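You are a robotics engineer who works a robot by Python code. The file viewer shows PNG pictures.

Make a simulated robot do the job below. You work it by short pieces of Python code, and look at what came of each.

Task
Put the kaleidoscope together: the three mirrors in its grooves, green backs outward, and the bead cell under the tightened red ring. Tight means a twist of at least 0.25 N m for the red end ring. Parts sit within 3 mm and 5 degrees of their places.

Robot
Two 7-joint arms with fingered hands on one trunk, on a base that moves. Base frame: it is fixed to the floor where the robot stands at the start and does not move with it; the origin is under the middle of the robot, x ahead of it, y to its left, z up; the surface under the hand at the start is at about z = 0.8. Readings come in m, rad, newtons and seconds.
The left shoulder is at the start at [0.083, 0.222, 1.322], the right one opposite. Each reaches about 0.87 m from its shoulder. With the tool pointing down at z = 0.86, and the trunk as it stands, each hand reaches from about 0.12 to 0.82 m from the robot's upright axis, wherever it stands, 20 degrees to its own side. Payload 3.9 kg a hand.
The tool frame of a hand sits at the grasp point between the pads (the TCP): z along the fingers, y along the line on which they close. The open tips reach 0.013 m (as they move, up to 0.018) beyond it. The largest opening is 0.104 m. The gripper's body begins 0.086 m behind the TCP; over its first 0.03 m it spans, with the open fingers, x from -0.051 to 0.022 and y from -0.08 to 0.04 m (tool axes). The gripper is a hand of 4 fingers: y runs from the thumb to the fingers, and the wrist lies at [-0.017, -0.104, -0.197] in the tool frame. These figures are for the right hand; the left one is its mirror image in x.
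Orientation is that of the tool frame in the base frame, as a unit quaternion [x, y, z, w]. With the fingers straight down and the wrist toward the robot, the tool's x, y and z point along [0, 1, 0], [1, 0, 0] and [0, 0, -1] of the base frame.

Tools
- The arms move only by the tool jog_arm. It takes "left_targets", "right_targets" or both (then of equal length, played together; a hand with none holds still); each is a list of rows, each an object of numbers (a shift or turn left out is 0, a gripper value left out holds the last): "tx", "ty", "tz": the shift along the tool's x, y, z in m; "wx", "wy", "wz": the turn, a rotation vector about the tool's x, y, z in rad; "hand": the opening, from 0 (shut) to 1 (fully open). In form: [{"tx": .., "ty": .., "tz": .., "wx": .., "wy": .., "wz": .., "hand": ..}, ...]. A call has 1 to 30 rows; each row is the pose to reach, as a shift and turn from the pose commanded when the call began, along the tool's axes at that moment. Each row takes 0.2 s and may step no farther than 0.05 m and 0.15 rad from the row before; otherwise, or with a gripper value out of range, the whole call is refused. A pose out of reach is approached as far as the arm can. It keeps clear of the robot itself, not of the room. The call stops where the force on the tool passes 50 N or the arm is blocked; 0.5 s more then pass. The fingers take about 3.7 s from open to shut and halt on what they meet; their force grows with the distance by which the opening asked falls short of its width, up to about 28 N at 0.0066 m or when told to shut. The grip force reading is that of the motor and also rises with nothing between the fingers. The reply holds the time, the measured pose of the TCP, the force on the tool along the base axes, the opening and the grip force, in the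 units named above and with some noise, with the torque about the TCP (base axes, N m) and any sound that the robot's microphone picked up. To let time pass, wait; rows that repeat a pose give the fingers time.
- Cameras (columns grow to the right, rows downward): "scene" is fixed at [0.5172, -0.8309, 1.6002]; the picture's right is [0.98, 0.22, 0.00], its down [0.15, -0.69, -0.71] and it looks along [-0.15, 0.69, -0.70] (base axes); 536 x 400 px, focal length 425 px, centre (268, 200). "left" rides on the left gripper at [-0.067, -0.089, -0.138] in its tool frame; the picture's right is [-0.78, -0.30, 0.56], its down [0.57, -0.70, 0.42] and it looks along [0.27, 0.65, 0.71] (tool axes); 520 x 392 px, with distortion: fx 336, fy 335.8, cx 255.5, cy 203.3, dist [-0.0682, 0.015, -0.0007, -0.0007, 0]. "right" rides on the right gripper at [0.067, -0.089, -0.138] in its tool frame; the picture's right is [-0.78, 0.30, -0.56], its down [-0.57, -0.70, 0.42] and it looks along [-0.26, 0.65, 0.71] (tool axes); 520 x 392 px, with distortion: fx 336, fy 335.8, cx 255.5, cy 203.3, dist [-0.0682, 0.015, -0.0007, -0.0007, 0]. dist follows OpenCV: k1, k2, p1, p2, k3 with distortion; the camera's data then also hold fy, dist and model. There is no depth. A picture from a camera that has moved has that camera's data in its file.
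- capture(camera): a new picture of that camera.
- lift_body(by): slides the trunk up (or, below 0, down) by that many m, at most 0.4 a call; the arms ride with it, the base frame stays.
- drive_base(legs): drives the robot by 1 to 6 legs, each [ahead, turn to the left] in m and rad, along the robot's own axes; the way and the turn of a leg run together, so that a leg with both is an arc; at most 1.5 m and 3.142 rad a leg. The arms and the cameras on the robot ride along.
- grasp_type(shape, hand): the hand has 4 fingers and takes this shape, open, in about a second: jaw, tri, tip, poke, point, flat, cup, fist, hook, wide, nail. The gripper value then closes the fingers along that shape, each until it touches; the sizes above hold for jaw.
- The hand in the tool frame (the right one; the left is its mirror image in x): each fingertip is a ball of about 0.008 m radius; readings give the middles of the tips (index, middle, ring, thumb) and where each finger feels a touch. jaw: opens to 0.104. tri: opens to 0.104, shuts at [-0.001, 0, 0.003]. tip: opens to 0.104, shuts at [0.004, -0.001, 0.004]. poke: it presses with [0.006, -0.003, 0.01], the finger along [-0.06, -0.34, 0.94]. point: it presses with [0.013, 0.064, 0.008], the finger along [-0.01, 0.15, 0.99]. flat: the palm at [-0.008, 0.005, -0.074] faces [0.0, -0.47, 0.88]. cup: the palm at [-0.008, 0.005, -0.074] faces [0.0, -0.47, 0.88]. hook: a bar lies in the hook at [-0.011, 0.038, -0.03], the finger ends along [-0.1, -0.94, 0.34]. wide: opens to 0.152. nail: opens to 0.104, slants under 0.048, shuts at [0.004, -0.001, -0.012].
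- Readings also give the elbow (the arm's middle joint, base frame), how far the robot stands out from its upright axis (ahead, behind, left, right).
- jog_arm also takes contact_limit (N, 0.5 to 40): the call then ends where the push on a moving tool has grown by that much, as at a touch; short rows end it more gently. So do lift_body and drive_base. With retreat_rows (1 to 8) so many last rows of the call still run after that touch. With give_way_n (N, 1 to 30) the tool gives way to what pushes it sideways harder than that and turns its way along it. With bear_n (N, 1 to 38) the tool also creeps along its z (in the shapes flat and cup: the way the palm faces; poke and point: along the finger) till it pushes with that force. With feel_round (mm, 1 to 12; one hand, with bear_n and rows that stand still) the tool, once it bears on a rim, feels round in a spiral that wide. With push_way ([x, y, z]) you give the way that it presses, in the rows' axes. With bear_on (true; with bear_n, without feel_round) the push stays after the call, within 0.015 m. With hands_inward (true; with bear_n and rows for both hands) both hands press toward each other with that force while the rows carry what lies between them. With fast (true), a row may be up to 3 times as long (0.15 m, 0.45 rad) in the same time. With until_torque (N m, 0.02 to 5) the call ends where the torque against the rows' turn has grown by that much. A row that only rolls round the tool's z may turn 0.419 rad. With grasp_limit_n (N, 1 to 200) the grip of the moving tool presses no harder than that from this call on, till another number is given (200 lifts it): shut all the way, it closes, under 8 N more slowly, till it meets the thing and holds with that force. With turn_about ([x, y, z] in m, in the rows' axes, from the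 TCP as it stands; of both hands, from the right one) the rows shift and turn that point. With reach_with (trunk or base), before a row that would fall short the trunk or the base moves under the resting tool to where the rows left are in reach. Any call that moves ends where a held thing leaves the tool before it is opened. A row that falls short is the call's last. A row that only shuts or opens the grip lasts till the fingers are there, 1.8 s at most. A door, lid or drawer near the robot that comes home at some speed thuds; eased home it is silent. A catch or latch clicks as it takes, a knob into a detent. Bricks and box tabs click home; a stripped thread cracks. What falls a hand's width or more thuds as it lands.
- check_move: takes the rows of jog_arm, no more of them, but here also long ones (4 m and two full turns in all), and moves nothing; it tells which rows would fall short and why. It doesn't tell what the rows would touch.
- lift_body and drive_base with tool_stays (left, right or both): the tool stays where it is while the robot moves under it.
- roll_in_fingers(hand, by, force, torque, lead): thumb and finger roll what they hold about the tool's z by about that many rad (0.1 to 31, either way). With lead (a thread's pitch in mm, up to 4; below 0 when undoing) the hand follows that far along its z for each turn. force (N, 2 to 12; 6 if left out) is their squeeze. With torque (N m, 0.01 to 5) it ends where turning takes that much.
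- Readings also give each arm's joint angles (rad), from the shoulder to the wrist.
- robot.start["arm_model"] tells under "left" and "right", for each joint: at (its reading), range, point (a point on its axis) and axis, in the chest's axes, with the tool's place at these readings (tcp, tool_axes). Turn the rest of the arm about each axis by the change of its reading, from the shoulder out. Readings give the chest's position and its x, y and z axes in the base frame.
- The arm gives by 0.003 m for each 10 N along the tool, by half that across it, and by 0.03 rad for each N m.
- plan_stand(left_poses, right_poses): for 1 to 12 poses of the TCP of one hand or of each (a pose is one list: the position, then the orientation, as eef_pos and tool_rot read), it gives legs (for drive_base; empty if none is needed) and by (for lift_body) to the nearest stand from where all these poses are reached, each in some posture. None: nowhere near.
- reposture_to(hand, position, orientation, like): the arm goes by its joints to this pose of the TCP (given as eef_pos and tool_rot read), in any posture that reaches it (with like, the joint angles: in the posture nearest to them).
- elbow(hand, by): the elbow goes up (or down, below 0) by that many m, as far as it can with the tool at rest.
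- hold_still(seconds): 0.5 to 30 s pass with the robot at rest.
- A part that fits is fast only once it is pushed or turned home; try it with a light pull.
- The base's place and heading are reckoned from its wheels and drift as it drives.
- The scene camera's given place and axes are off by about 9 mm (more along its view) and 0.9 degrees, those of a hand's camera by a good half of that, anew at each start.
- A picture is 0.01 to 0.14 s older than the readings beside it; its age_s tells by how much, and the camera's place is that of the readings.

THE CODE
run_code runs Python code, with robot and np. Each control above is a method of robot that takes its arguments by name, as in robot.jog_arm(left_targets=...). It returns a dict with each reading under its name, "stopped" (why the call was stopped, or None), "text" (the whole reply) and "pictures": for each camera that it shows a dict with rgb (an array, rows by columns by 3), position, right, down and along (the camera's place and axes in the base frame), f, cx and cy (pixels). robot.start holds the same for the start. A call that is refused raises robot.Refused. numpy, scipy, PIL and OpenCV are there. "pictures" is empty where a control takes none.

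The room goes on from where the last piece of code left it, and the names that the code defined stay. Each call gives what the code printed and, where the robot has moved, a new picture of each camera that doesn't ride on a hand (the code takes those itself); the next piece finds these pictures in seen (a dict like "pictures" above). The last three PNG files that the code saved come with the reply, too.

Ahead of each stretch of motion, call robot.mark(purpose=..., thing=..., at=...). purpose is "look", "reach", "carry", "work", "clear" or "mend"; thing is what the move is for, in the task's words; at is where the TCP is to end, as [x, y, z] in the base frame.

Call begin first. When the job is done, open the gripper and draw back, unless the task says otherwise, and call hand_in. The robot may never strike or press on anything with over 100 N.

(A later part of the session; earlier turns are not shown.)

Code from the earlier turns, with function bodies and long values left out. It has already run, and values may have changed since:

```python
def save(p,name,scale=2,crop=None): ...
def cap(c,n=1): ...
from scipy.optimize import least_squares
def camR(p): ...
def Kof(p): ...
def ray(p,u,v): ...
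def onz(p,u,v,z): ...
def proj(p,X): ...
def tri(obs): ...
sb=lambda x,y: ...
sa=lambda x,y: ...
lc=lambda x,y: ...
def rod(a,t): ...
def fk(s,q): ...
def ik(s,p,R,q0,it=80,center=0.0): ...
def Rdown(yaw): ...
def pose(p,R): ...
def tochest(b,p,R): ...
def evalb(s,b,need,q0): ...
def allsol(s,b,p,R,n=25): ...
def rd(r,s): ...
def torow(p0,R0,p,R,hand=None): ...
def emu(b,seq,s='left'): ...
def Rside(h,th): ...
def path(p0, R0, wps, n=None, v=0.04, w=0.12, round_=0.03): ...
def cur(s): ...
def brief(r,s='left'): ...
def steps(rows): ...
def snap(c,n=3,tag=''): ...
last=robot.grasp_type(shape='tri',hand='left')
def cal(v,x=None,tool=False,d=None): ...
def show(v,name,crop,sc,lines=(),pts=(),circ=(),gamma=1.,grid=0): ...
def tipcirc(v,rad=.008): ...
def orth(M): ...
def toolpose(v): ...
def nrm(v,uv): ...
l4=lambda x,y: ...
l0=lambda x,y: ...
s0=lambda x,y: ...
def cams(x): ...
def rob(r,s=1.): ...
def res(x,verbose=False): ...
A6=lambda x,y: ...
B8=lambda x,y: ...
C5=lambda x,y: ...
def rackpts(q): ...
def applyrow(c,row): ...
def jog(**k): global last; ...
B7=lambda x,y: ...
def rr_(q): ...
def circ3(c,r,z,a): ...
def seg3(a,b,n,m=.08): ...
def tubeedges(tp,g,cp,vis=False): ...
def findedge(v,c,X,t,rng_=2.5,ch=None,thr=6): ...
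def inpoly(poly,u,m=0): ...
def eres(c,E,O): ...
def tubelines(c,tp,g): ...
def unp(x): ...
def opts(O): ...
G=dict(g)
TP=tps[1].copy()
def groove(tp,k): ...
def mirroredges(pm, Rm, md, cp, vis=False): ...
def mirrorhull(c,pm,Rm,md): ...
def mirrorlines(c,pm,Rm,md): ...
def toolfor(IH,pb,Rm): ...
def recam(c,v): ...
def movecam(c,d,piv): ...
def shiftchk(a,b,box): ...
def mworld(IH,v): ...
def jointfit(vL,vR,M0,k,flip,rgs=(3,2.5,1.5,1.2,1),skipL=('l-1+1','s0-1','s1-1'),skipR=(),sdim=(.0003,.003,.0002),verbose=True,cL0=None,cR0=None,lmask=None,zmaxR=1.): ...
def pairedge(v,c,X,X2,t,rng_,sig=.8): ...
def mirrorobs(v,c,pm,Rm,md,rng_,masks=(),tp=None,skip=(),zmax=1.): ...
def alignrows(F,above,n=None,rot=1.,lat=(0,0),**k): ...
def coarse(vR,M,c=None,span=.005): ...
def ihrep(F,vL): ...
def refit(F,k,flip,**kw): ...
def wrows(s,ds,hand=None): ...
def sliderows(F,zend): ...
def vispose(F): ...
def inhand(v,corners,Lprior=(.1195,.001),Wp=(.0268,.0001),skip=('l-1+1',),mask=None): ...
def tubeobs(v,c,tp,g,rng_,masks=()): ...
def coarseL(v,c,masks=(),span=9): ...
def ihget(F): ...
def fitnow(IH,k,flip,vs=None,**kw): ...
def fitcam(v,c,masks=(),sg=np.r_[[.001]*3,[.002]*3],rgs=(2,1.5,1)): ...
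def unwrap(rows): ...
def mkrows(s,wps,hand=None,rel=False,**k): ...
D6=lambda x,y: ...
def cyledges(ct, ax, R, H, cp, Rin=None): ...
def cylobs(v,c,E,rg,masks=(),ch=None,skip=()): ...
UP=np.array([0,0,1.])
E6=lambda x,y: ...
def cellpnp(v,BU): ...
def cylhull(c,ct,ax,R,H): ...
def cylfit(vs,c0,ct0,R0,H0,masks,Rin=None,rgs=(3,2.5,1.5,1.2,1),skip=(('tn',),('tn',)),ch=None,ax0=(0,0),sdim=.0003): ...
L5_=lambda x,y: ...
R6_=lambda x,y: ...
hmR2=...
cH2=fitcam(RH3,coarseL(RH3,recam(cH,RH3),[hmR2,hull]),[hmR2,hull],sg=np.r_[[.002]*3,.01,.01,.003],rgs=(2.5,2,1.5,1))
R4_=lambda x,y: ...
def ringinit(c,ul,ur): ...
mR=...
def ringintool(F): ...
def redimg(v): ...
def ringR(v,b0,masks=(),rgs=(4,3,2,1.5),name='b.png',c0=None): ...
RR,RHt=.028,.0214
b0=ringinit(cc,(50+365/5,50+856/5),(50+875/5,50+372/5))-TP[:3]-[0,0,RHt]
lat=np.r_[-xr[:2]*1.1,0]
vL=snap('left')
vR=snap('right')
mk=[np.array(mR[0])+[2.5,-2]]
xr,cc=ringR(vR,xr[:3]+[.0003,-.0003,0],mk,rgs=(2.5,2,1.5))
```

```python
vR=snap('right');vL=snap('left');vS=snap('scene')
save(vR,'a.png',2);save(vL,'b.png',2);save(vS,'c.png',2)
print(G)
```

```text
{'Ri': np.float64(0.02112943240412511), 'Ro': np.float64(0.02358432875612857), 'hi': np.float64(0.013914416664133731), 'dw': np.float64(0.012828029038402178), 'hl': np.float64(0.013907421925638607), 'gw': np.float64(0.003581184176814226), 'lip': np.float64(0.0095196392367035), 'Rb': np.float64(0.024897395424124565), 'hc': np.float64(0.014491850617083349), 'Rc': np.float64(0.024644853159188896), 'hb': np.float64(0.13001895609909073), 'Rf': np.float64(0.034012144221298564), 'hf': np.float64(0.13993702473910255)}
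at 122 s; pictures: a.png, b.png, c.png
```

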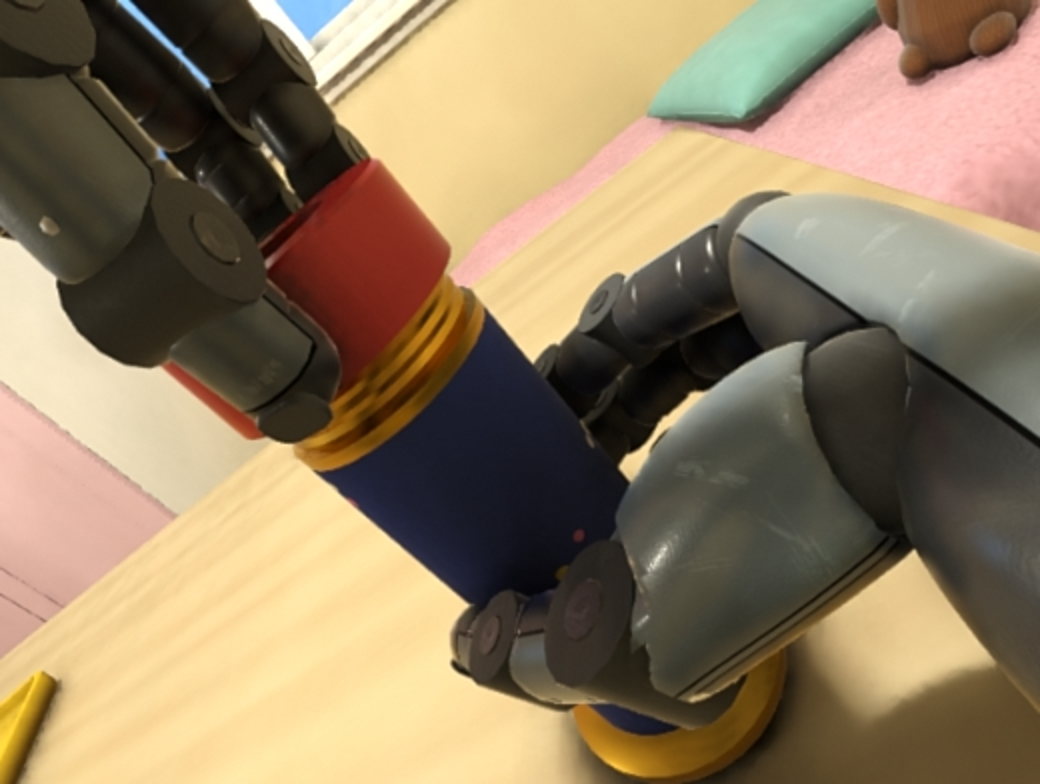

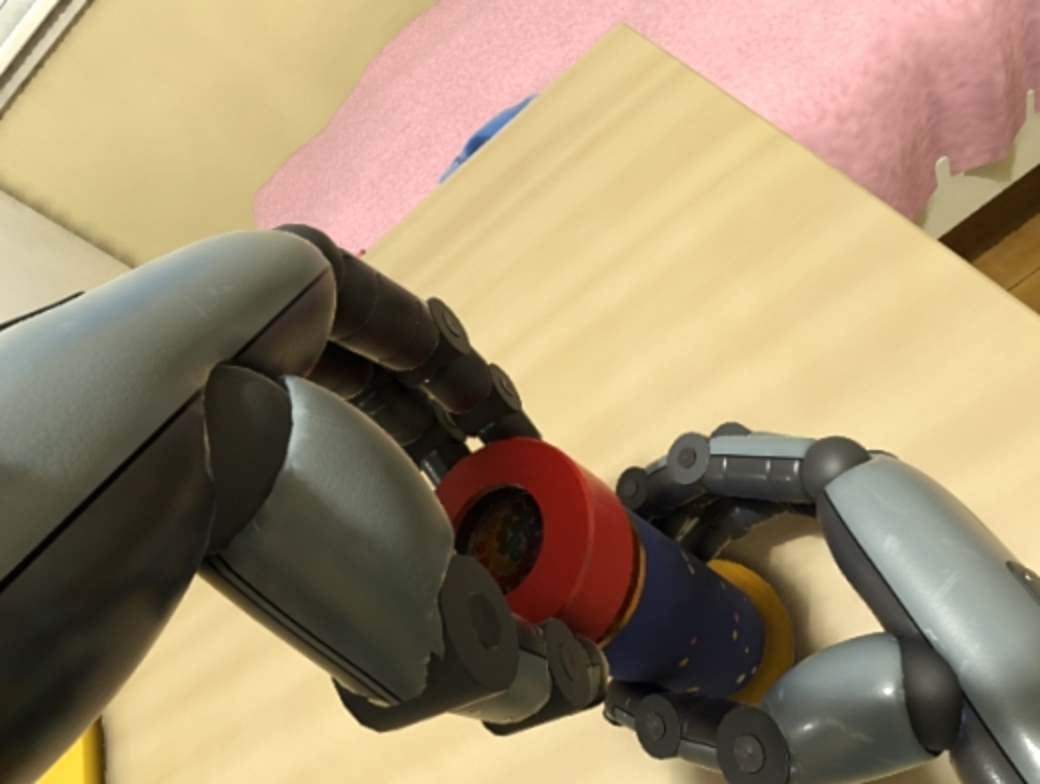

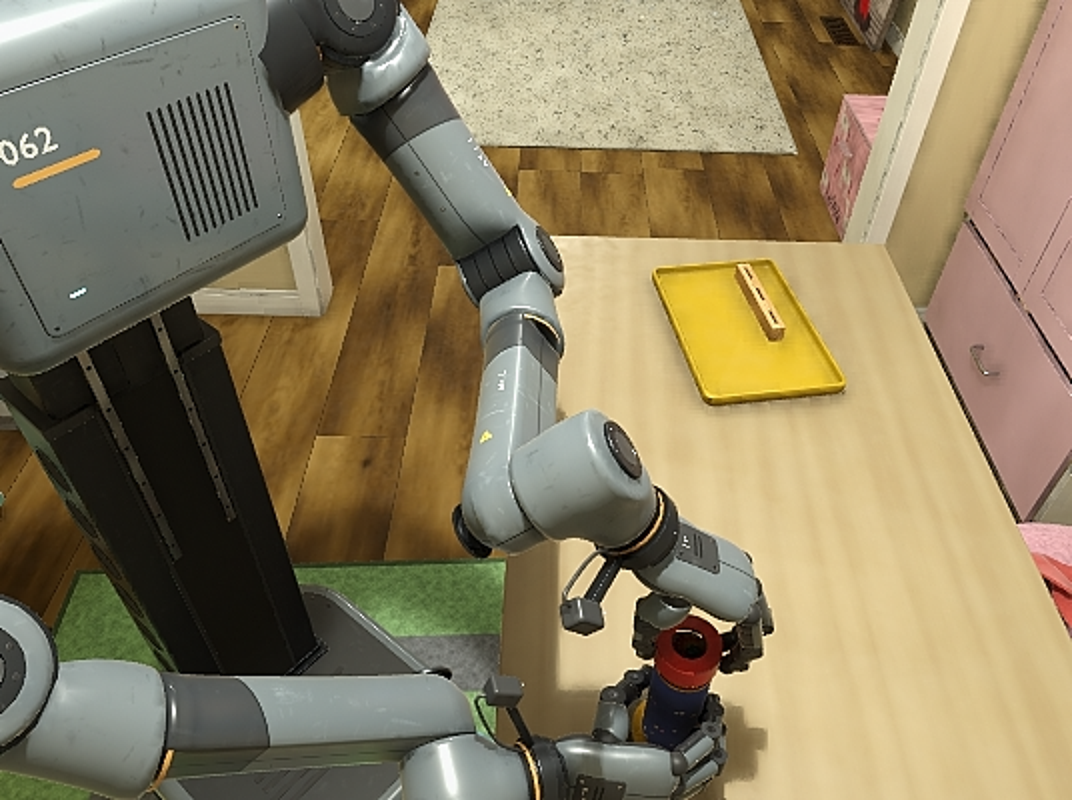

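```python
TA=[0.001,-0.005,0.0]
p,R=cur('left')
robot.mark(purpose="work",thing="red ring",at=[float(p[0]),float(p[1]),float(p[2]-0.002)])
rows=[dict(wz=0.14*(i+1)) for i in range(11)]
r=jog(left_targets=rows,turn_about=TA,bear_n=3,until_torque=0.15)
print(r['text'])
vR=snap('right');vL=snap('left')
show(vR,'a.png',(50,50,280,270),4,gamma=.75);save(vL,'b.png',2)
```

```text
t 125.2 left [ 0.5723 -0.4333  0.9503] yaw -78.52 z [-0.002 -0.    -1.   ] F [0.5, 0.7, 3.1] T [-0.02, 0.01, 0.01] open 0.0452 grip 10.1 
   q [0.532, 0.824, -0.775, 1.826, 0.991, -0.949, -0.058] tips [[-0.0091, 0.0261, 0.0046], [0.0112, 0.0261, 0.0041], [0.0295, -0.004, -0.0641], [0.0001, -0.039, 0.0037]] chest [0.0108, -0.2757, 1.3208]
   >> left_touch: [[-0.0081, 0.0216, 0.0036], [0.009, 0.0207, 0.0034], -, [-0.0009, -0.033, 0.0029]]
   >> right_touch: [[0.0095, 0.0224, 0.003], [-0.0104, 0.023, 0.0036], [-0.0313, 0.0222, 0.0017], [0.0001, -0.0262, 0.0013]]
   >> left joints allow a turn about the tool's z of: [2.967, -2.269]
   err mm [0. 0. 0.] mrad [0. 0. 0.]
clock: 125.2
left_eef_pos: [0.5723, -0.4333, 0.9503]
left_tool_rot: [0.995, 0.1, -0.001, 0.0]
left_wrist_force: [0.5, 0.7, 3.1]
left_ft_torque: [-0.02, 0.01, 0.01]
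left_opening: 0.0452
left_grasp_force: 10.1
left_shape: tri
left_fingertips: [[-0.0091, 0.0261, 0.0046], [0.0112, 0.0261, 0.0041], [0.0295, -0.004, -0.0641], [0.0001, -0.039, 0.0037]]
left_touch: [[-0.0081, 0.0216, 0.0036], [0.009, 0.0207, 0.0034], -, [-0.0009, -0.033, 0.0029]]
left_joint angles: [0.532, 0.824, -0.775, 1.826, 0.991, -0.949, -0.058]
left_elbow: [0.403, -0.0165, 1.1526]
right_eef_pos: [0.5741, -0.4287, 0.8754]
right_tool_rot: [0.656, 0.459, 0.492, -0.343]
right_wrist_force: [-1.7, -0.8, 0.6]
right_ft_torque: [-0.07, -0.06, -0.02]
right_opening: 0.039
right_grasp_force: 23.9
right_shape: jaw
right_fingertips: [[0.009, 0.0274, 0.0037], [-0.0111, 0.0289, 0.004], [-0.0327, 0.0277, -0.0002], [-0.0001, -0.0321, 0.003]]
right_touch: [[0.0095, 0.0224, 0.003], [-0.0104, 0.023, 0.0036], [-0.0313, 0.0222, 0.0017], [0.0001, -0.0262, 0.0013]]
right_joint angles: [0.833, 0.396, -1.602, 1.138, 1.265, 0.424, 1.222]
right_elbow: [0.1516, -0.6568, 1.1351]
left joints allow a turn about the tool's z of: [2.967, -2.269]
trunk travel left (down, up): [-0.771, 0.169]
robot x, y, heading: [0.0146, -0.2716, -0.469]
stands out: [0.64, 0.235, 0.485, 0.354]
chest position: [0.0108, -0.2757, 1.3208]
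chest axes: [[0.8918, -0.4523, 0.0001], [0.4523, 0.8918, 0.0], [-0.0001, 0.0, 1.0]]
stops so far: 1
at 125 s; pictures: scene, a.png, b.png
```

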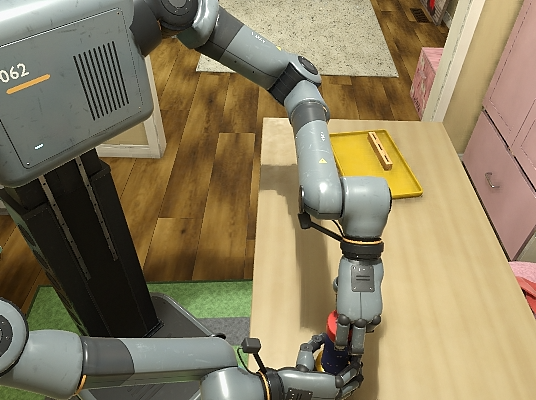

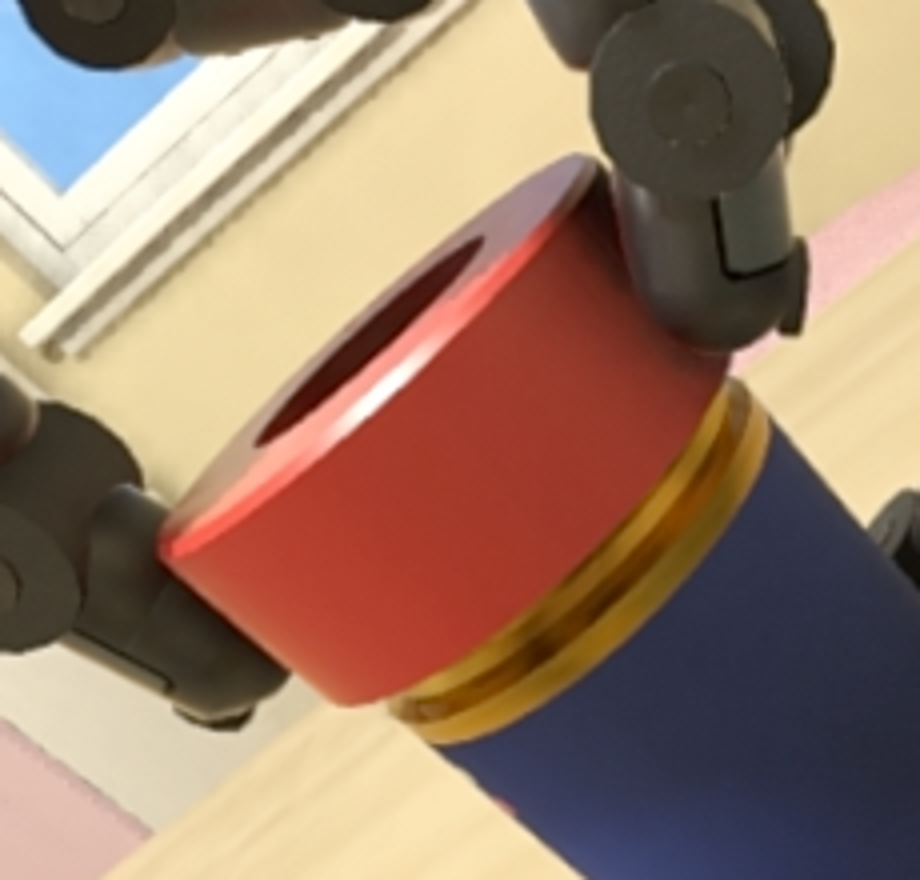

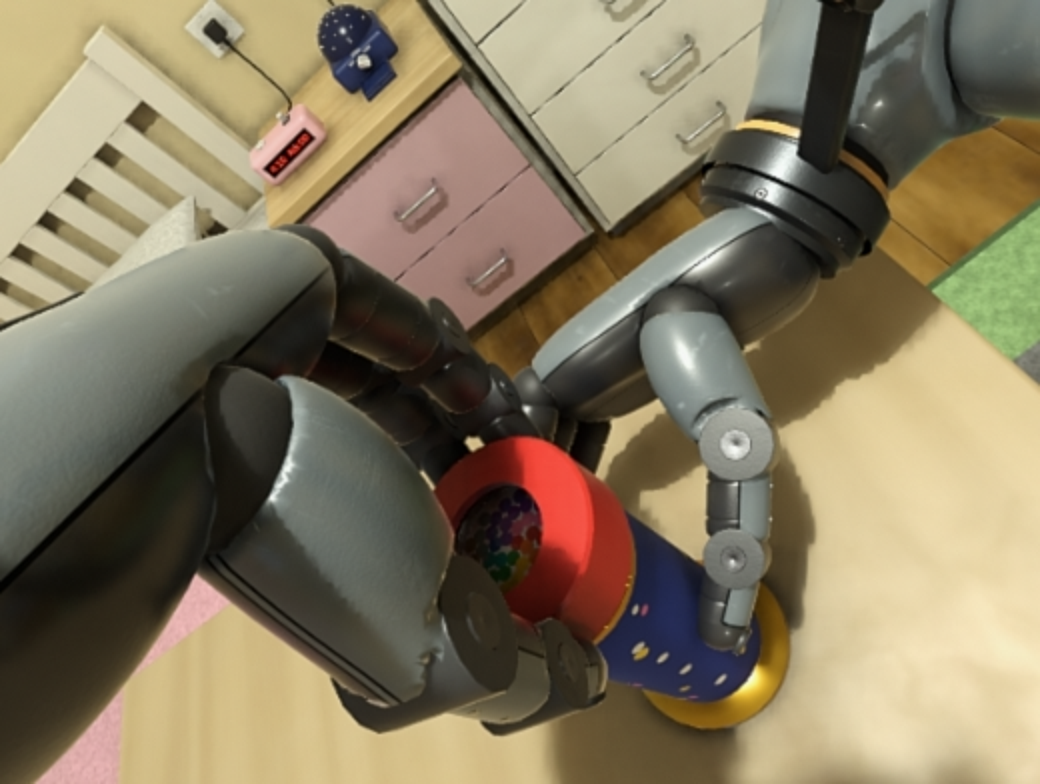

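```python
def cp(pts,crop=(50,50),sc=4): return np.array(pts)/sc+np.array(crop)
m1=cp([(590,140),(620,250),(690,365),(740,365),(820,330),(840,0),(530,0)])
m2=cp([(0,400),(150,470),(165,560),(300,680),(240,740),(0,640)])
xr,cR=ringR(vR,np.array([0,0,-0.0045]),[m1,m2],rgs=(3,2,1.5))
```

```text
cam moved [ 0.2   0.07 -0.67  0.32 -2.73  0.  ]
ring bottom off rim mm [ 2.51  1.72 -6.39] tilt deg [-0.92 -0.63]
at 125 s; pictures: b.png
```

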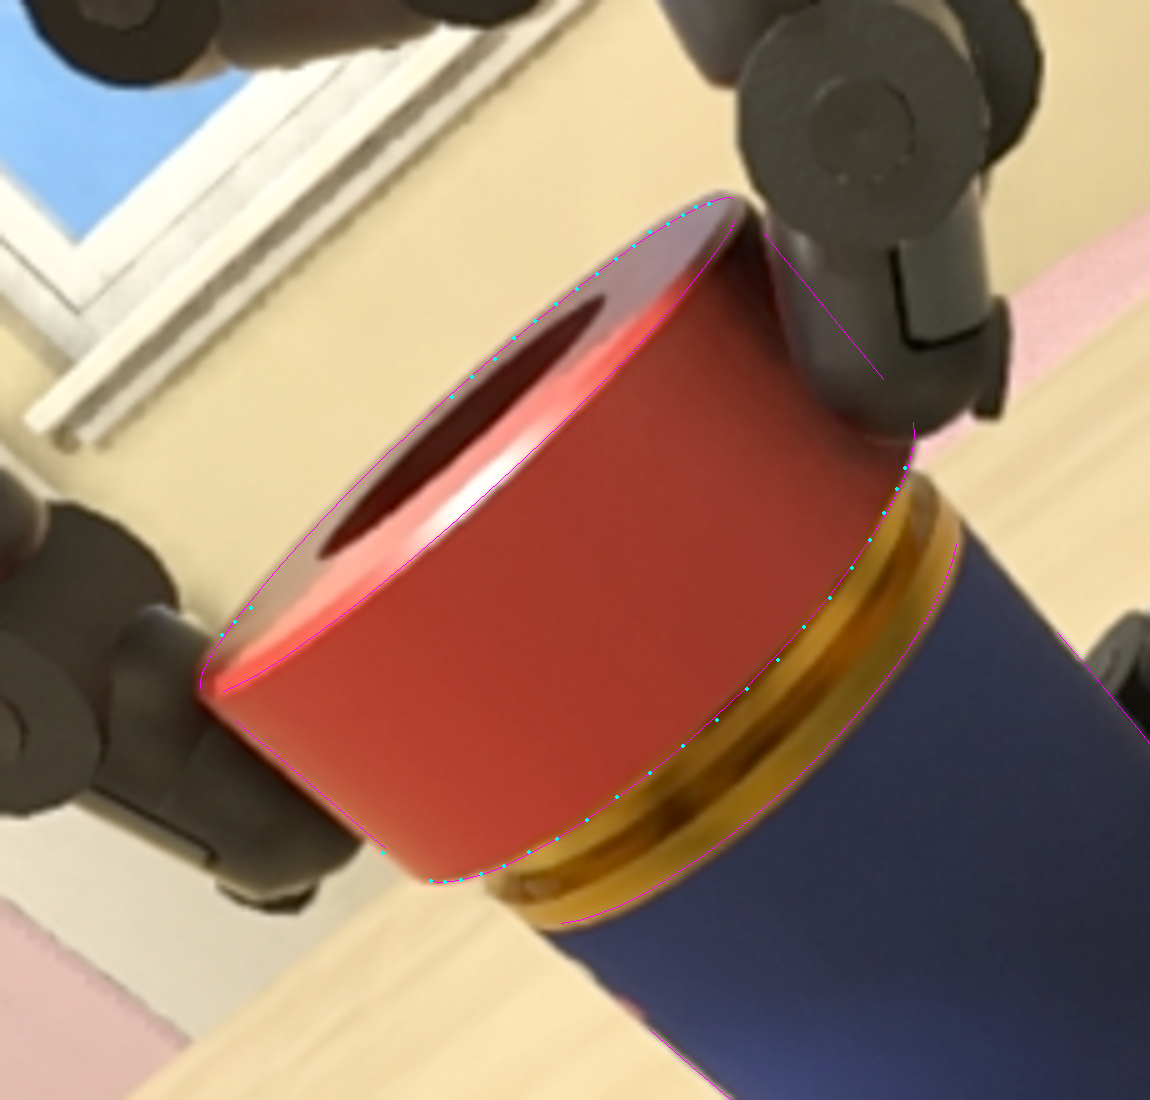

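```python
for n in (11,14,17,20):
    rows=[dict(wz=0.14*(i+1)) for i in range(n)]
    c=robot.check_move(left_targets=rows)
    print(n,c['text'][:700]);print()
```

```text
11 every row is in reach
left fingertips at the last pose, as now bent (base frame): [[0.545, -0.431, 0.945], [0.55, -0.45, 0.945], [0.584, -0.462, 1.014], [0.61, -0.424, 0.946]]

14 every row is in reach
left fingertips at the last pose, as now bent (base frame): [[0.549, -0.42, 0.945], [0.545, -0.44, 0.945], [0.571, -0.464, 1.014], [0.611, -0.441, 0.946]]

17 every row is in reach
left fingertips at the last pose, as now bent (base frame): [[0.556, -0.411, 0.945], [0.545, -0.428, 0.945], [0.559, -0.461, 1.014], [0.605, -0.456, 0.946]]

20 every row is in reach
left fingertips at the last pose, as now bent (base frame): [[0.567, -0.407, 0.945], [0.55, -0.417, 0.945], [0.549, -0.453, 1.014], [0.593, -0.467, 0.946]]
at 125 s; pictures: scene
```

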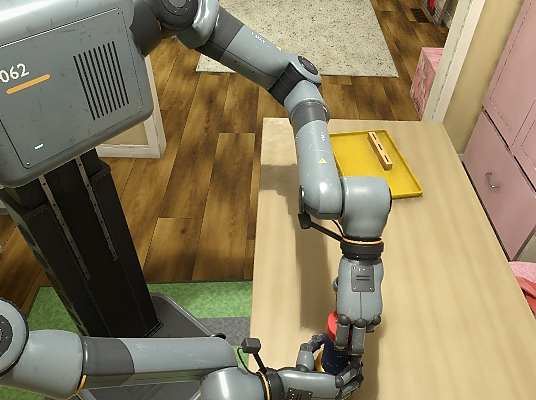

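```python
rows=[dict(wz=0.125*(i+1)) for i in range(18)]
r=jog(left_targets=rows,turn_about=TA,bear_n=3,until_torque=0.12)
print(r['text'])
vR1=vR
vR=snap('right');vL=snap('left')
show(vR,'a.png',(50,50,280,270),4,gamma=.75);save(vL,'b.png',2)
```

```text
t 129.2 left [ 0.5687 -0.4242  0.9485] yaw 152.67 z [-0.005  0.001 -1.   ] F [1.9, 0.6, 3.2] T [-0.01, -0.03, 0.04] open 0.0452 grip 10.7 
   q [1.124, 0.361, -1.038, 0.888, 1.564, -1.953, -2.421] tips [[-0.0091, 0.0261, 0.0046], [0.0112, 0.0261, 0.0041], [0.0295, -0.004, -0.0641], [0.0001, -0.039, 0.0037]] chest [0.011, -0.2759, 1.3209]
   >> left_touch: [[-0.0077, 0.0213, 0.0046], [0.0095, 0.0212, 0.0029], -, [-0.0014, -0.0328, 0.0031]]
   >> right_touch: [[0.0093, 0.0218, 0.0042], [-0.0109, 0.0237, 0.0034], [-0.031, 0.0227, 0.002], [0.0009, -0.0261, 0.0021]]
   >> left joints allow a turn about the tool's z of: [0.873, -4.538]
   err mm [0. 0. 0.] mrad [0. 0. 0.]
clock: 129.2
left_eef_pos: [0.5687, -0.4242, 0.9485]
left_tool_rot: [-0.52, 0.854, 0.002, -0.002]
left_wrist_force: [1.9, 0.6, 3.2]
left_ft_torque: [-0.01, -0.03, 0.04]
left_opening: 0.0452
left_grasp_force: 10.7
left_shape: tri
left_fingertips: [[-0.0091, 0.0261, 0.0046], [0.0112, 0.0261, 0.0041], [0.0295, -0.004, -0.0641], [0.0001, -0.039, 0.0037]]
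left_touch: [[-0.0077, 0.0213, 0.0046], [0.0095, 0.0212, 0.0029], -, [-0.0014, -0.0328, 0.0031]]
left_joint angles: [1.124, 0.361, -1.038, 0.888, 1.564, -1.953, -2.421]
left_elbow: [0.44, -0.2194, 1.221]
right_eef_pos: [0.5741, -0.4288, 0.8753]
right_tool_rot: [0.656, 0.459, 0.492, -0.343]
right_wrist_force: [-1.0, 0.3, -0.2]
right_ft_torque: [-0.09, -0.15, -0.03]
right_opening: 0.039
right_grasp_force: 24.2
right_shape: jaw
right_fingertips: [[0.009, 0.0274, 0.0037], [-0.0111, 0.0277, 0.0038], [-0.0321, 0.0272, -0.0001], [0.0013, -0.0321, 0.0038]]
right_touch: [[0.0093, 0.0218, 0.0042], [-0.0109, 0.0237, 0.0034], [-0.031, 0.0227, 0.002], [0.0009, -0.0261, 0.0021]]
right_joint angles: [0.833, 0.396, -1.604, 1.138, 1.264, 0.428, 1.222]
right_elbow: [0.1516, -0.6568, 1.1351]
left joints allow a turn about the tool's z of: [0.873, -4.538]
trunk travel left (down, up): [-0.771, 0.169]
robot x, y, heading: [0.0146, -0.2717, -0.469]
stands out: [0.728, 0.235, 0.321, 0.354]
chest position: [0.011, -0.2759, 1.3209]
chest axes: [[0.8919, -0.4523, -0.0001], [0.4523, 0.8919, 0.0], [0.0, -0.0001, 1.0]]
stops so far: 1
at 129 s; pictures: scene, a.png, b.png
```

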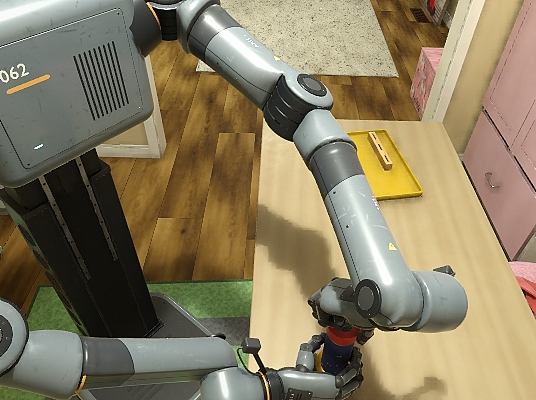

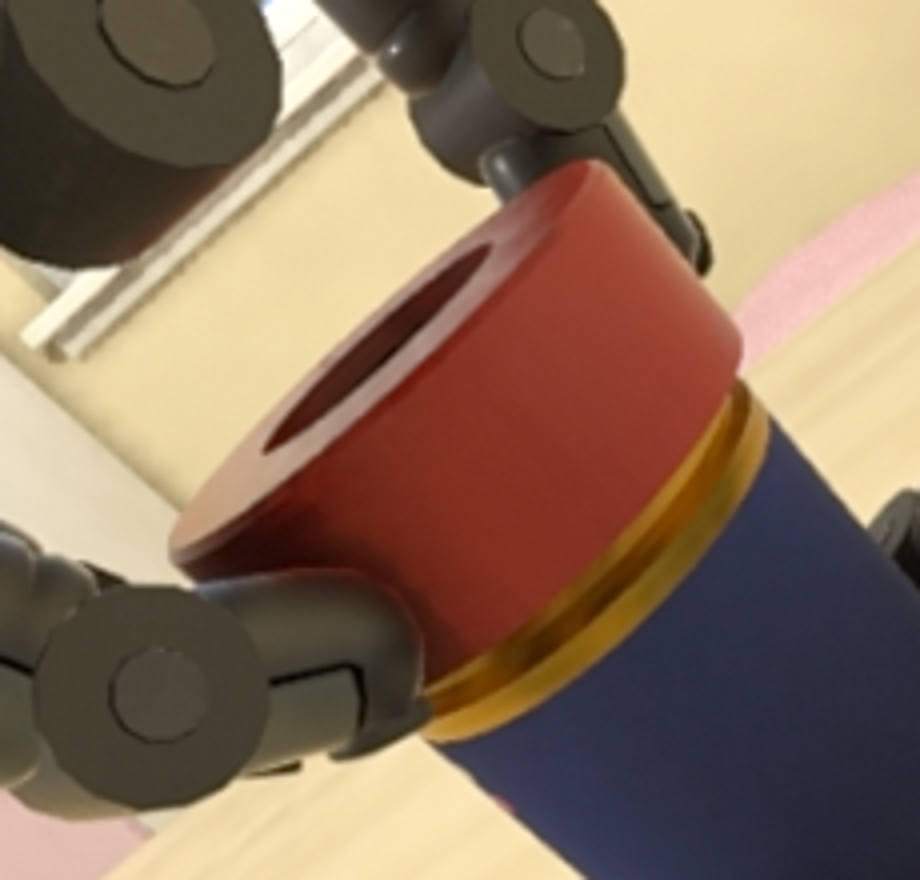

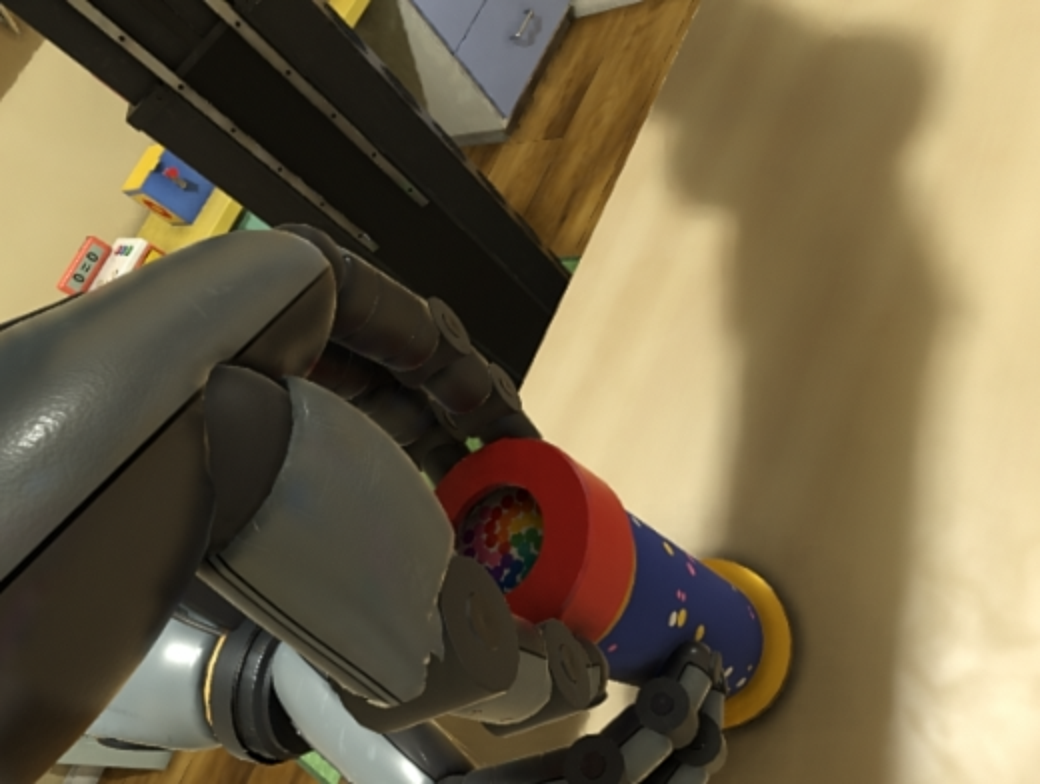

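```python
m1=cp([(480,140),(490,215),(585,155),(610,165),(700,285),(730,250),(620,0),(350,0)])
m2=cp([(0,510),(180,575),(340,560),(420,620),(440,720),(330,790),(0,840)])
try:
    xr,cR=ringR(vR,np.array([0.001,0.001,-0.007]),[m1,m2],rgs=(3,2,1.5),name='c.png')
except Exception as e: print(e)
TA=[0.001,-0.0045,0.0]
N=14;A=3.85
rows=[dict(hand=0.78)]+[dict(wz=-A*(i+1)/N,tz=-0.0008*min(1,(i+1)/3),hand=0.78) for i in range(N)]
c=robot.check_move(left_targets=rows);print(c['text'][:300])
try:
    r=jog(left_targets=rows,turn_about=TA)
except robot.Refused as e:
    print('refused',e)
vR=snap('right');vL=snap('left')
show(vR,'a.png',(0,0,300,290),3,gamma=.75);save(vL,'b.png',2)
```

```text
cam moved [ 0.1  -0.01  0.14 -1.   -1.4   0.  ]
ring bottom off rim mm [ 3.17  1.04 -7.19] tilt deg [0.31 0.82]
every row is in reach
left fingertips at the last pose, as now bent (base frame): [[0.596, -0.428, 0.945], [0.591, -0.408, 0.945], [0.558, -0.397, 1.014], [0.531, -0.434, 0.946]]
t 133.9 left [ 0.5765 -0.4291  0.9485] yaw 13.65 z [ 0.003 -0.002 -1.   ] F [0.2, 0.1, 0.0] T [-0.02, -0.03, 0.02] open 0.0822 grip 0.0 
   q [0.459, 0.361, -0.789, 1.684, -0.072, -1.719, 1.532] tips [[-0.0114, 0.048, 0.0034], [0.0107, 0.048, 0.0036], [0.03, -0.0064, -0.0544], [-0.0005, -0.0486, 0.0032]] chest [0.0111, -0.2763, 1.3207]
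   >> right_touch: [[0.0091, 0.0218, 0.0025], [-0.0106, 0.0226, 0.0034], [-0.031, 0.0223, 0.002], [0.0003, -0.026, 0.0013]]
   >> left joints allow a turn about the tool's z of: [4.538, -0.873]
   err mm [0. 0. 0.] mrad [0. 0. 0.]
at 134 s; pictures: scene, c.png, a.png, b.png
```

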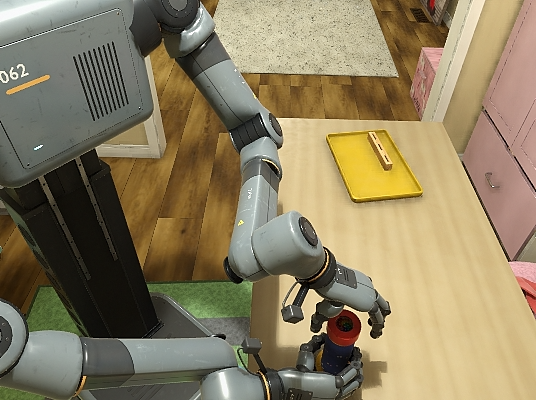

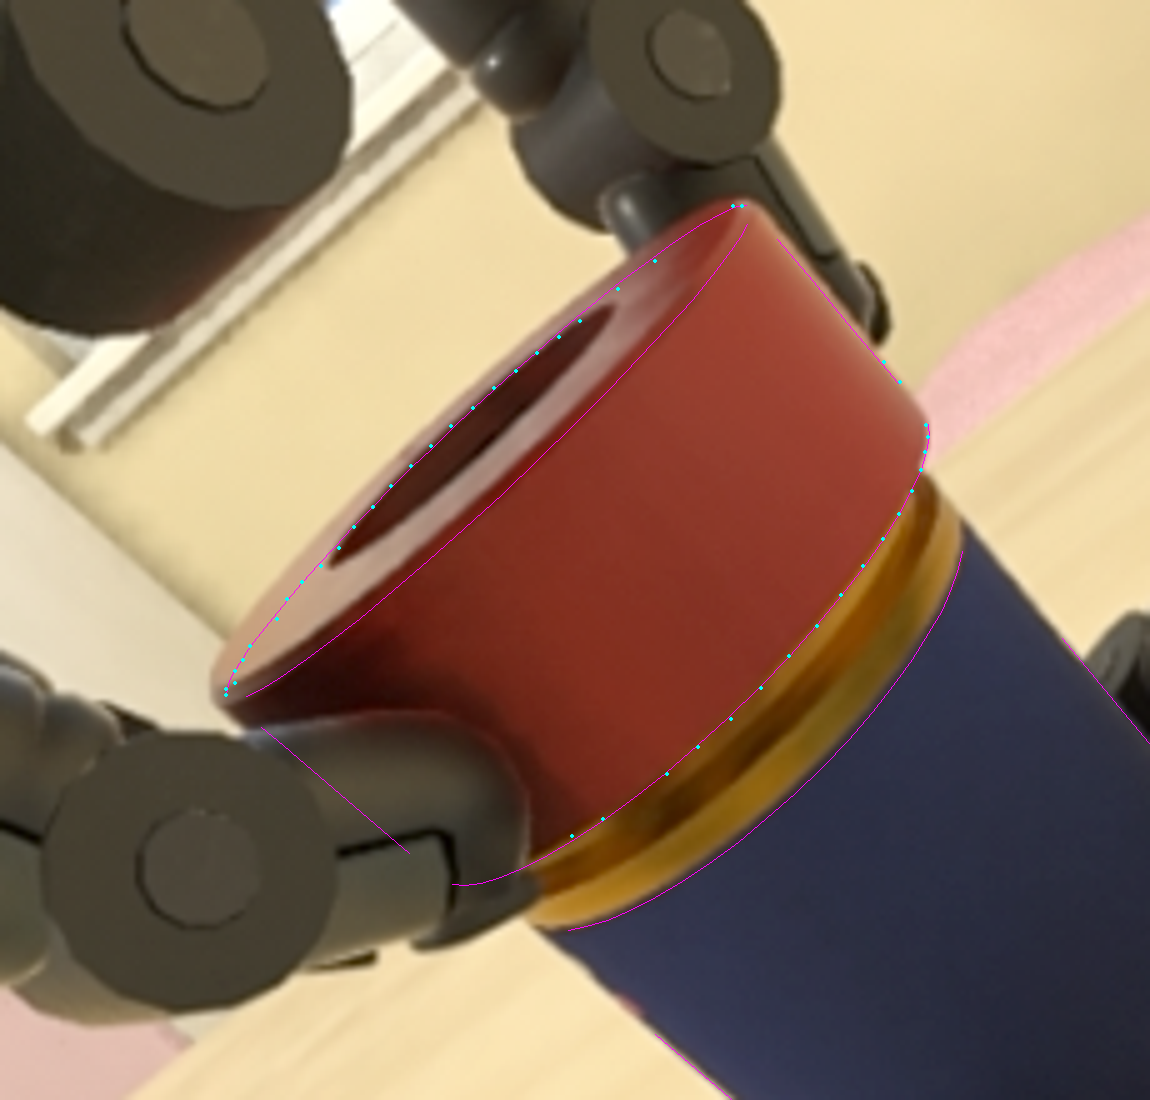

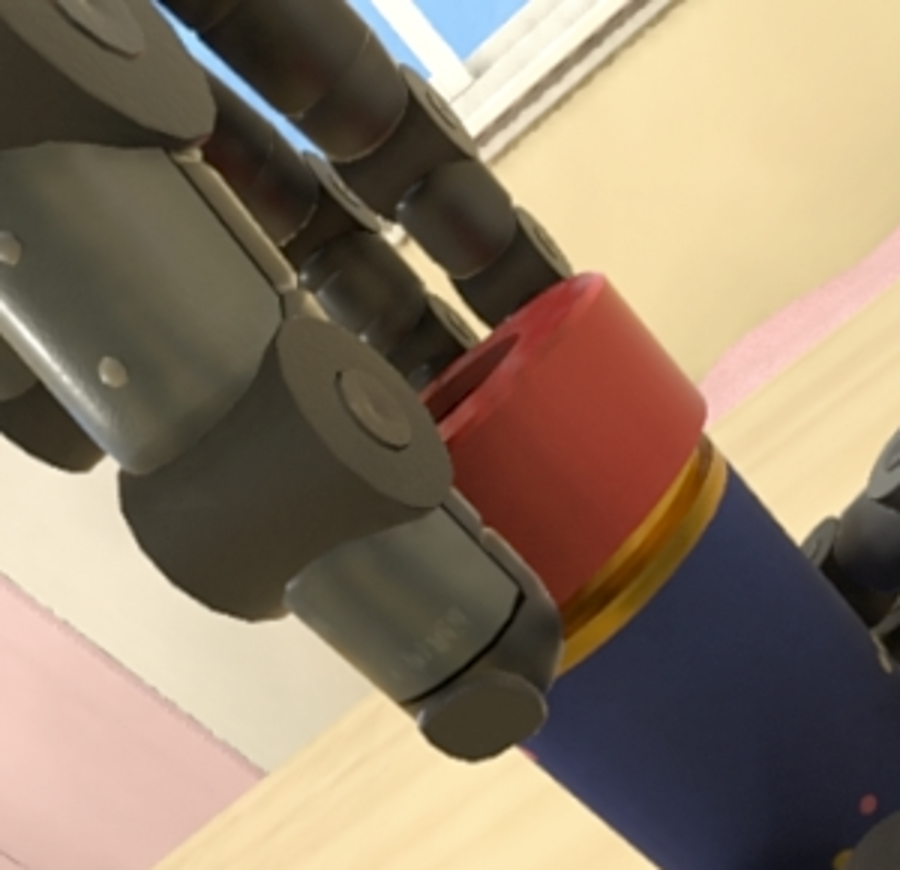

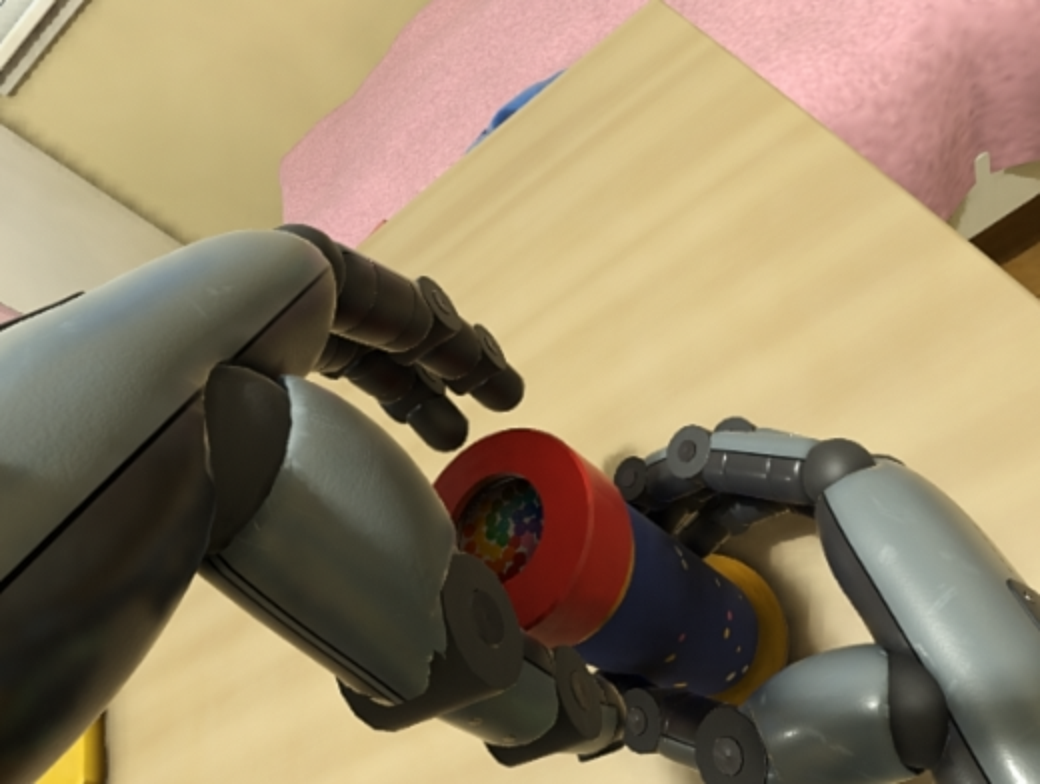

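```python
r=jog(left_targets=[dict(hand=0.0)],grasp_limit_n=12)
print(r['text'])
```

```text
t 136.6 left [ 0.5766 -0.4286  0.948 ] yaw 13.49 z [ 0.001  0.002 -1.   ] F [0.9, 0.1, -0.7] T [-0.01, -0.05, 0.01] open 0.0466 grip 11.9 
   q [0.459, 0.361, -0.791, 1.682, -0.072, -1.721, 1.529] tips [[-0.0086, 0.0282, 0.0039], [0.012, 0.028, 0.0038], [0.0301, -0.0076, -0.0587], [0.0003, -0.0358, 0.0027]] chest [0.0112, -0.276, 1.3207]
   >> left_mean force: [0.45, -0.14, 0.07]
   >> left_touch: [[-0.0074, 0.0228, 0.0041], [0.0096, 0.0228, 0.0035], -, [0.0017, -0.0306, 0.0026]]
   >> right_mean force: [-0.92, -0.08, -0.13]
   >> right_touch: [[0.0095, 0.0222, 0.0037], [-0.0108, 0.0224, 0.0033], [-0.0314, 0.0215, 0.0017], [-0.0005, -0.025, 0.0021]]
   >> left joints allow a turn about the tool's z of: [4.538, -0.873]
   err mm [ 0.1  0.5 -0.5] mrad [ 4.   1.9 -2.8]
clock: 136.6
left_eef_pos: [0.5766, -0.4286, 0.948]
left_tool_rot: [0.619, 0.785, 0.001, 0.0]
left_wrist_force: [0.9, 0.1, -0.7]
left_mean force: [0.45, -0.14, 0.07]
left_ft_torque: [-0.01, -0.05, 0.01]
left_opening: 0.0466
left_grasp_force: 11.9
left_shape: tri
left_fingertips: [[-0.0086, 0.0282, 0.0039], [0.012, 0.028, 0.0038], [0.0301, -0.0076, -0.0587], [0.0003, -0.0358, 0.0027]]
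left_touch: [[-0.0074, 0.0228, 0.0041], [0.0096, 0.0228, 0.0035], -, [0.0017, -0.0306, 0.0026]]
left_joint angles: [0.459, 0.361, -0.791, 1.682, -0.072, -1.721, 1.529]
left_elbow: [0.3455, -0.1176, 1.0782]
right_eef_pos: [0.5743, -0.4287, 0.8754]
right_tool_rot: [0.656, 0.458, 0.492, -0.343]
right_wrist_force: [-2.3, -0.6, 1.3]
right_mean force: [-0.92, -0.08, -0.13]
right_ft_torque: [-0.09, -0.04, 0.01]
right_opening: 0.0389
right_grasp_force: 24.5
right_shape: jaw
right_fingertips: [[0.009, 0.0274, 0.0037], [-0.0111, 0.0277, 0.0038], [-0.0321, 0.0281, 0.0002], [0.0001, -0.0317, 0.0033]]
right_touch: [[0.0095, 0.0222, 0.0037], [-0.0108, 0.0224, 0.0033], [-0.0314, 0.0215, 0.0017], [-0.0005, -0.025, 0.0021]]
right_joint angles: [0.834, 0.398, -1.602, 1.14, 1.265, 0.424, 1.222]
right_elbow: [0.1527, -0.6587, 1.1367]
left joints allow a turn about the tool's z of: [4.538, -0.873]
trunk travel left (down, up): [-0.771, 0.169]
robot x, y, heading: [0.0146, -0.2717, -0.469]
stands out: [0.64, 0.235, 0.367, 0.354]
chest position: [0.0112, -0.276, 1.3207]
chest axes: [[0.8918, -0.4524, -0.0003], [0.4524, 0.8918, 0.0001], [0.0002, -0.0002, 1.0]]
stops so far: 1
at 137 s; pictures: scene
```

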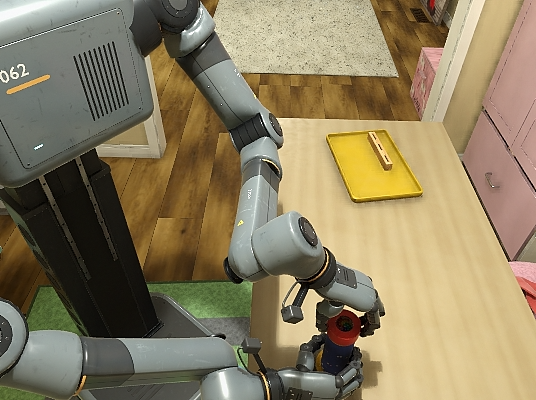

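```python
def ringc():
    t=np.array(last['left_fingertips'])[[0,1,3],:2]
    A=2*(t[1:]-t[0]);b=(t[1:]**2).sum(1)-(t[0]**2).sum()
    c=np.linalg.solve(A,b);return [float(c[0]),float(c[1]),0.0]
TA=ringc();print(TA)
rows=[dict(wz=0.11*(i+1)) for i in range(30)]
r=jog(left_targets=rows,turn_about=TA,bear_n=2,until_torque=0.12)
print(r['text'])
vR=snap('right');vL=snap('left')
show(vR,'a.png',(50,50,280,270),4,gamma=.75);save(vL,'b.png',2)
```

```text
[0.0013977814403548512, -0.0030285116434506515, 0.0]
t 143.1 left [ 0.569  -0.4263  0.9471] yaw -175.95 z [ 0. -0. -1.] F [1.7, -3.5, 0.4] T [-0.02, -0.01, 0.05] open 0.0457 grip 12.0 
   q [1.028, 0.499, -0.929, 1.035, 1.691, -1.759, -1.937] tips [[-0.0089, 0.0272, 0.004], [0.0114, 0.0272, 0.0045], [0.0302, -0.0046, -0.064], [0.0001, -0.037, 0.003]] chest [0.0109, -0.2759, 1.3207]
   >> left_touch: [[-0.007, 0.0223, 0.0033], [0.0095, 0.0214, 0.0038], -, [0.0012, -0.0324, 0.0028]]
   >> right_touch: [[0.009, 0.0208, 0.003], [-0.0109, 0.0229, 0.0036], [-0.0312, 0.022, 0.0017], [-0.0001, -0.0269, 0.0016]]
   >> left joints allow a turn about the tool's z of: [1.396, -4.014]
   err mm [0. 0. 0.] mrad [0. 0. 0.]
clock: 143.1
left_eef_pos: [0.569, -0.4263, 0.9471]
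left_tool_rot: [0.732, -0.682, 0.0, 0.0]
left_wrist_force: [1.7, -3.5, 0.4]
left_ft_torque: [-0.02, -0.01, 0.05]
left_opening: 0.0457
left_grasp_force: 12.0
left_shape: tri
left_fingertips: [[-0.0089, 0.0272, 0.004], [0.0114, 0.0272, 0.0045], [0.0302, -0.0046, -0.064], [0.0001, -0.037, 0.003]]
left_touch: [[-0.007, 0.0223, 0.0033], [0.0095, 0.0214, 0.0038], -, [0.0012, -0.0324, 0.0028]]
left_joint angles: [1.028, 0.499, -0.929, 1.035, 1.691, -1.759, -1.937]
left_elbow: [0.4515, -0.1695, 1.2073]
right_eef_pos: [0.574, -0.4261, 0.8746]
right_tool_rot: [0.655, 0.459, 0.492, -0.344]
right_wrist_force: [-3.3, 3.0, 0.3]
right_ft_torque: [-0.06, -0.09, -0.08]
right_opening: 0.0385
right_grasp_force: 23.9
right_shape: jaw
right_fingertips: [[0.009, 0.0274, 0.0037], [-0.0111, 0.0277, 0.0038], [-0.0318, 0.0269, -0.0002], [0.001, -0.0327, 0.0024]]
right_touch: [[0.009, 0.0208, 0.003], [-0.0109, 0.0229, 0.0036], [-0.0312, 0.022, 0.0017], [-0.0001, -0.0269, 0.0016]]
right_joint angles: [0.833, 0.394, -1.6, 1.14, 1.265, 0.422, 1.218]
right_elbow: [0.1542, -0.6579, 1.136]
left joints allow a turn about the tool's z of: [1.396, -4.014]
trunk travel left (down, up): [-0.771, 0.169]
robot x, y, heading: [0.0146, -0.2717, -0.469]
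stands out: [0.72, 0.235, 0.37, 0.353]
chest position: [0.0109, -0.2759, 1.3207]
chest axes: [[0.8919, -0.4523, -0.0001], [0.4523, 0.8919, 0.0001], [0.0, -0.0002, 1.0]]
stops so far: 1
at 143 s; pictures: scene, a.png, b.png
```

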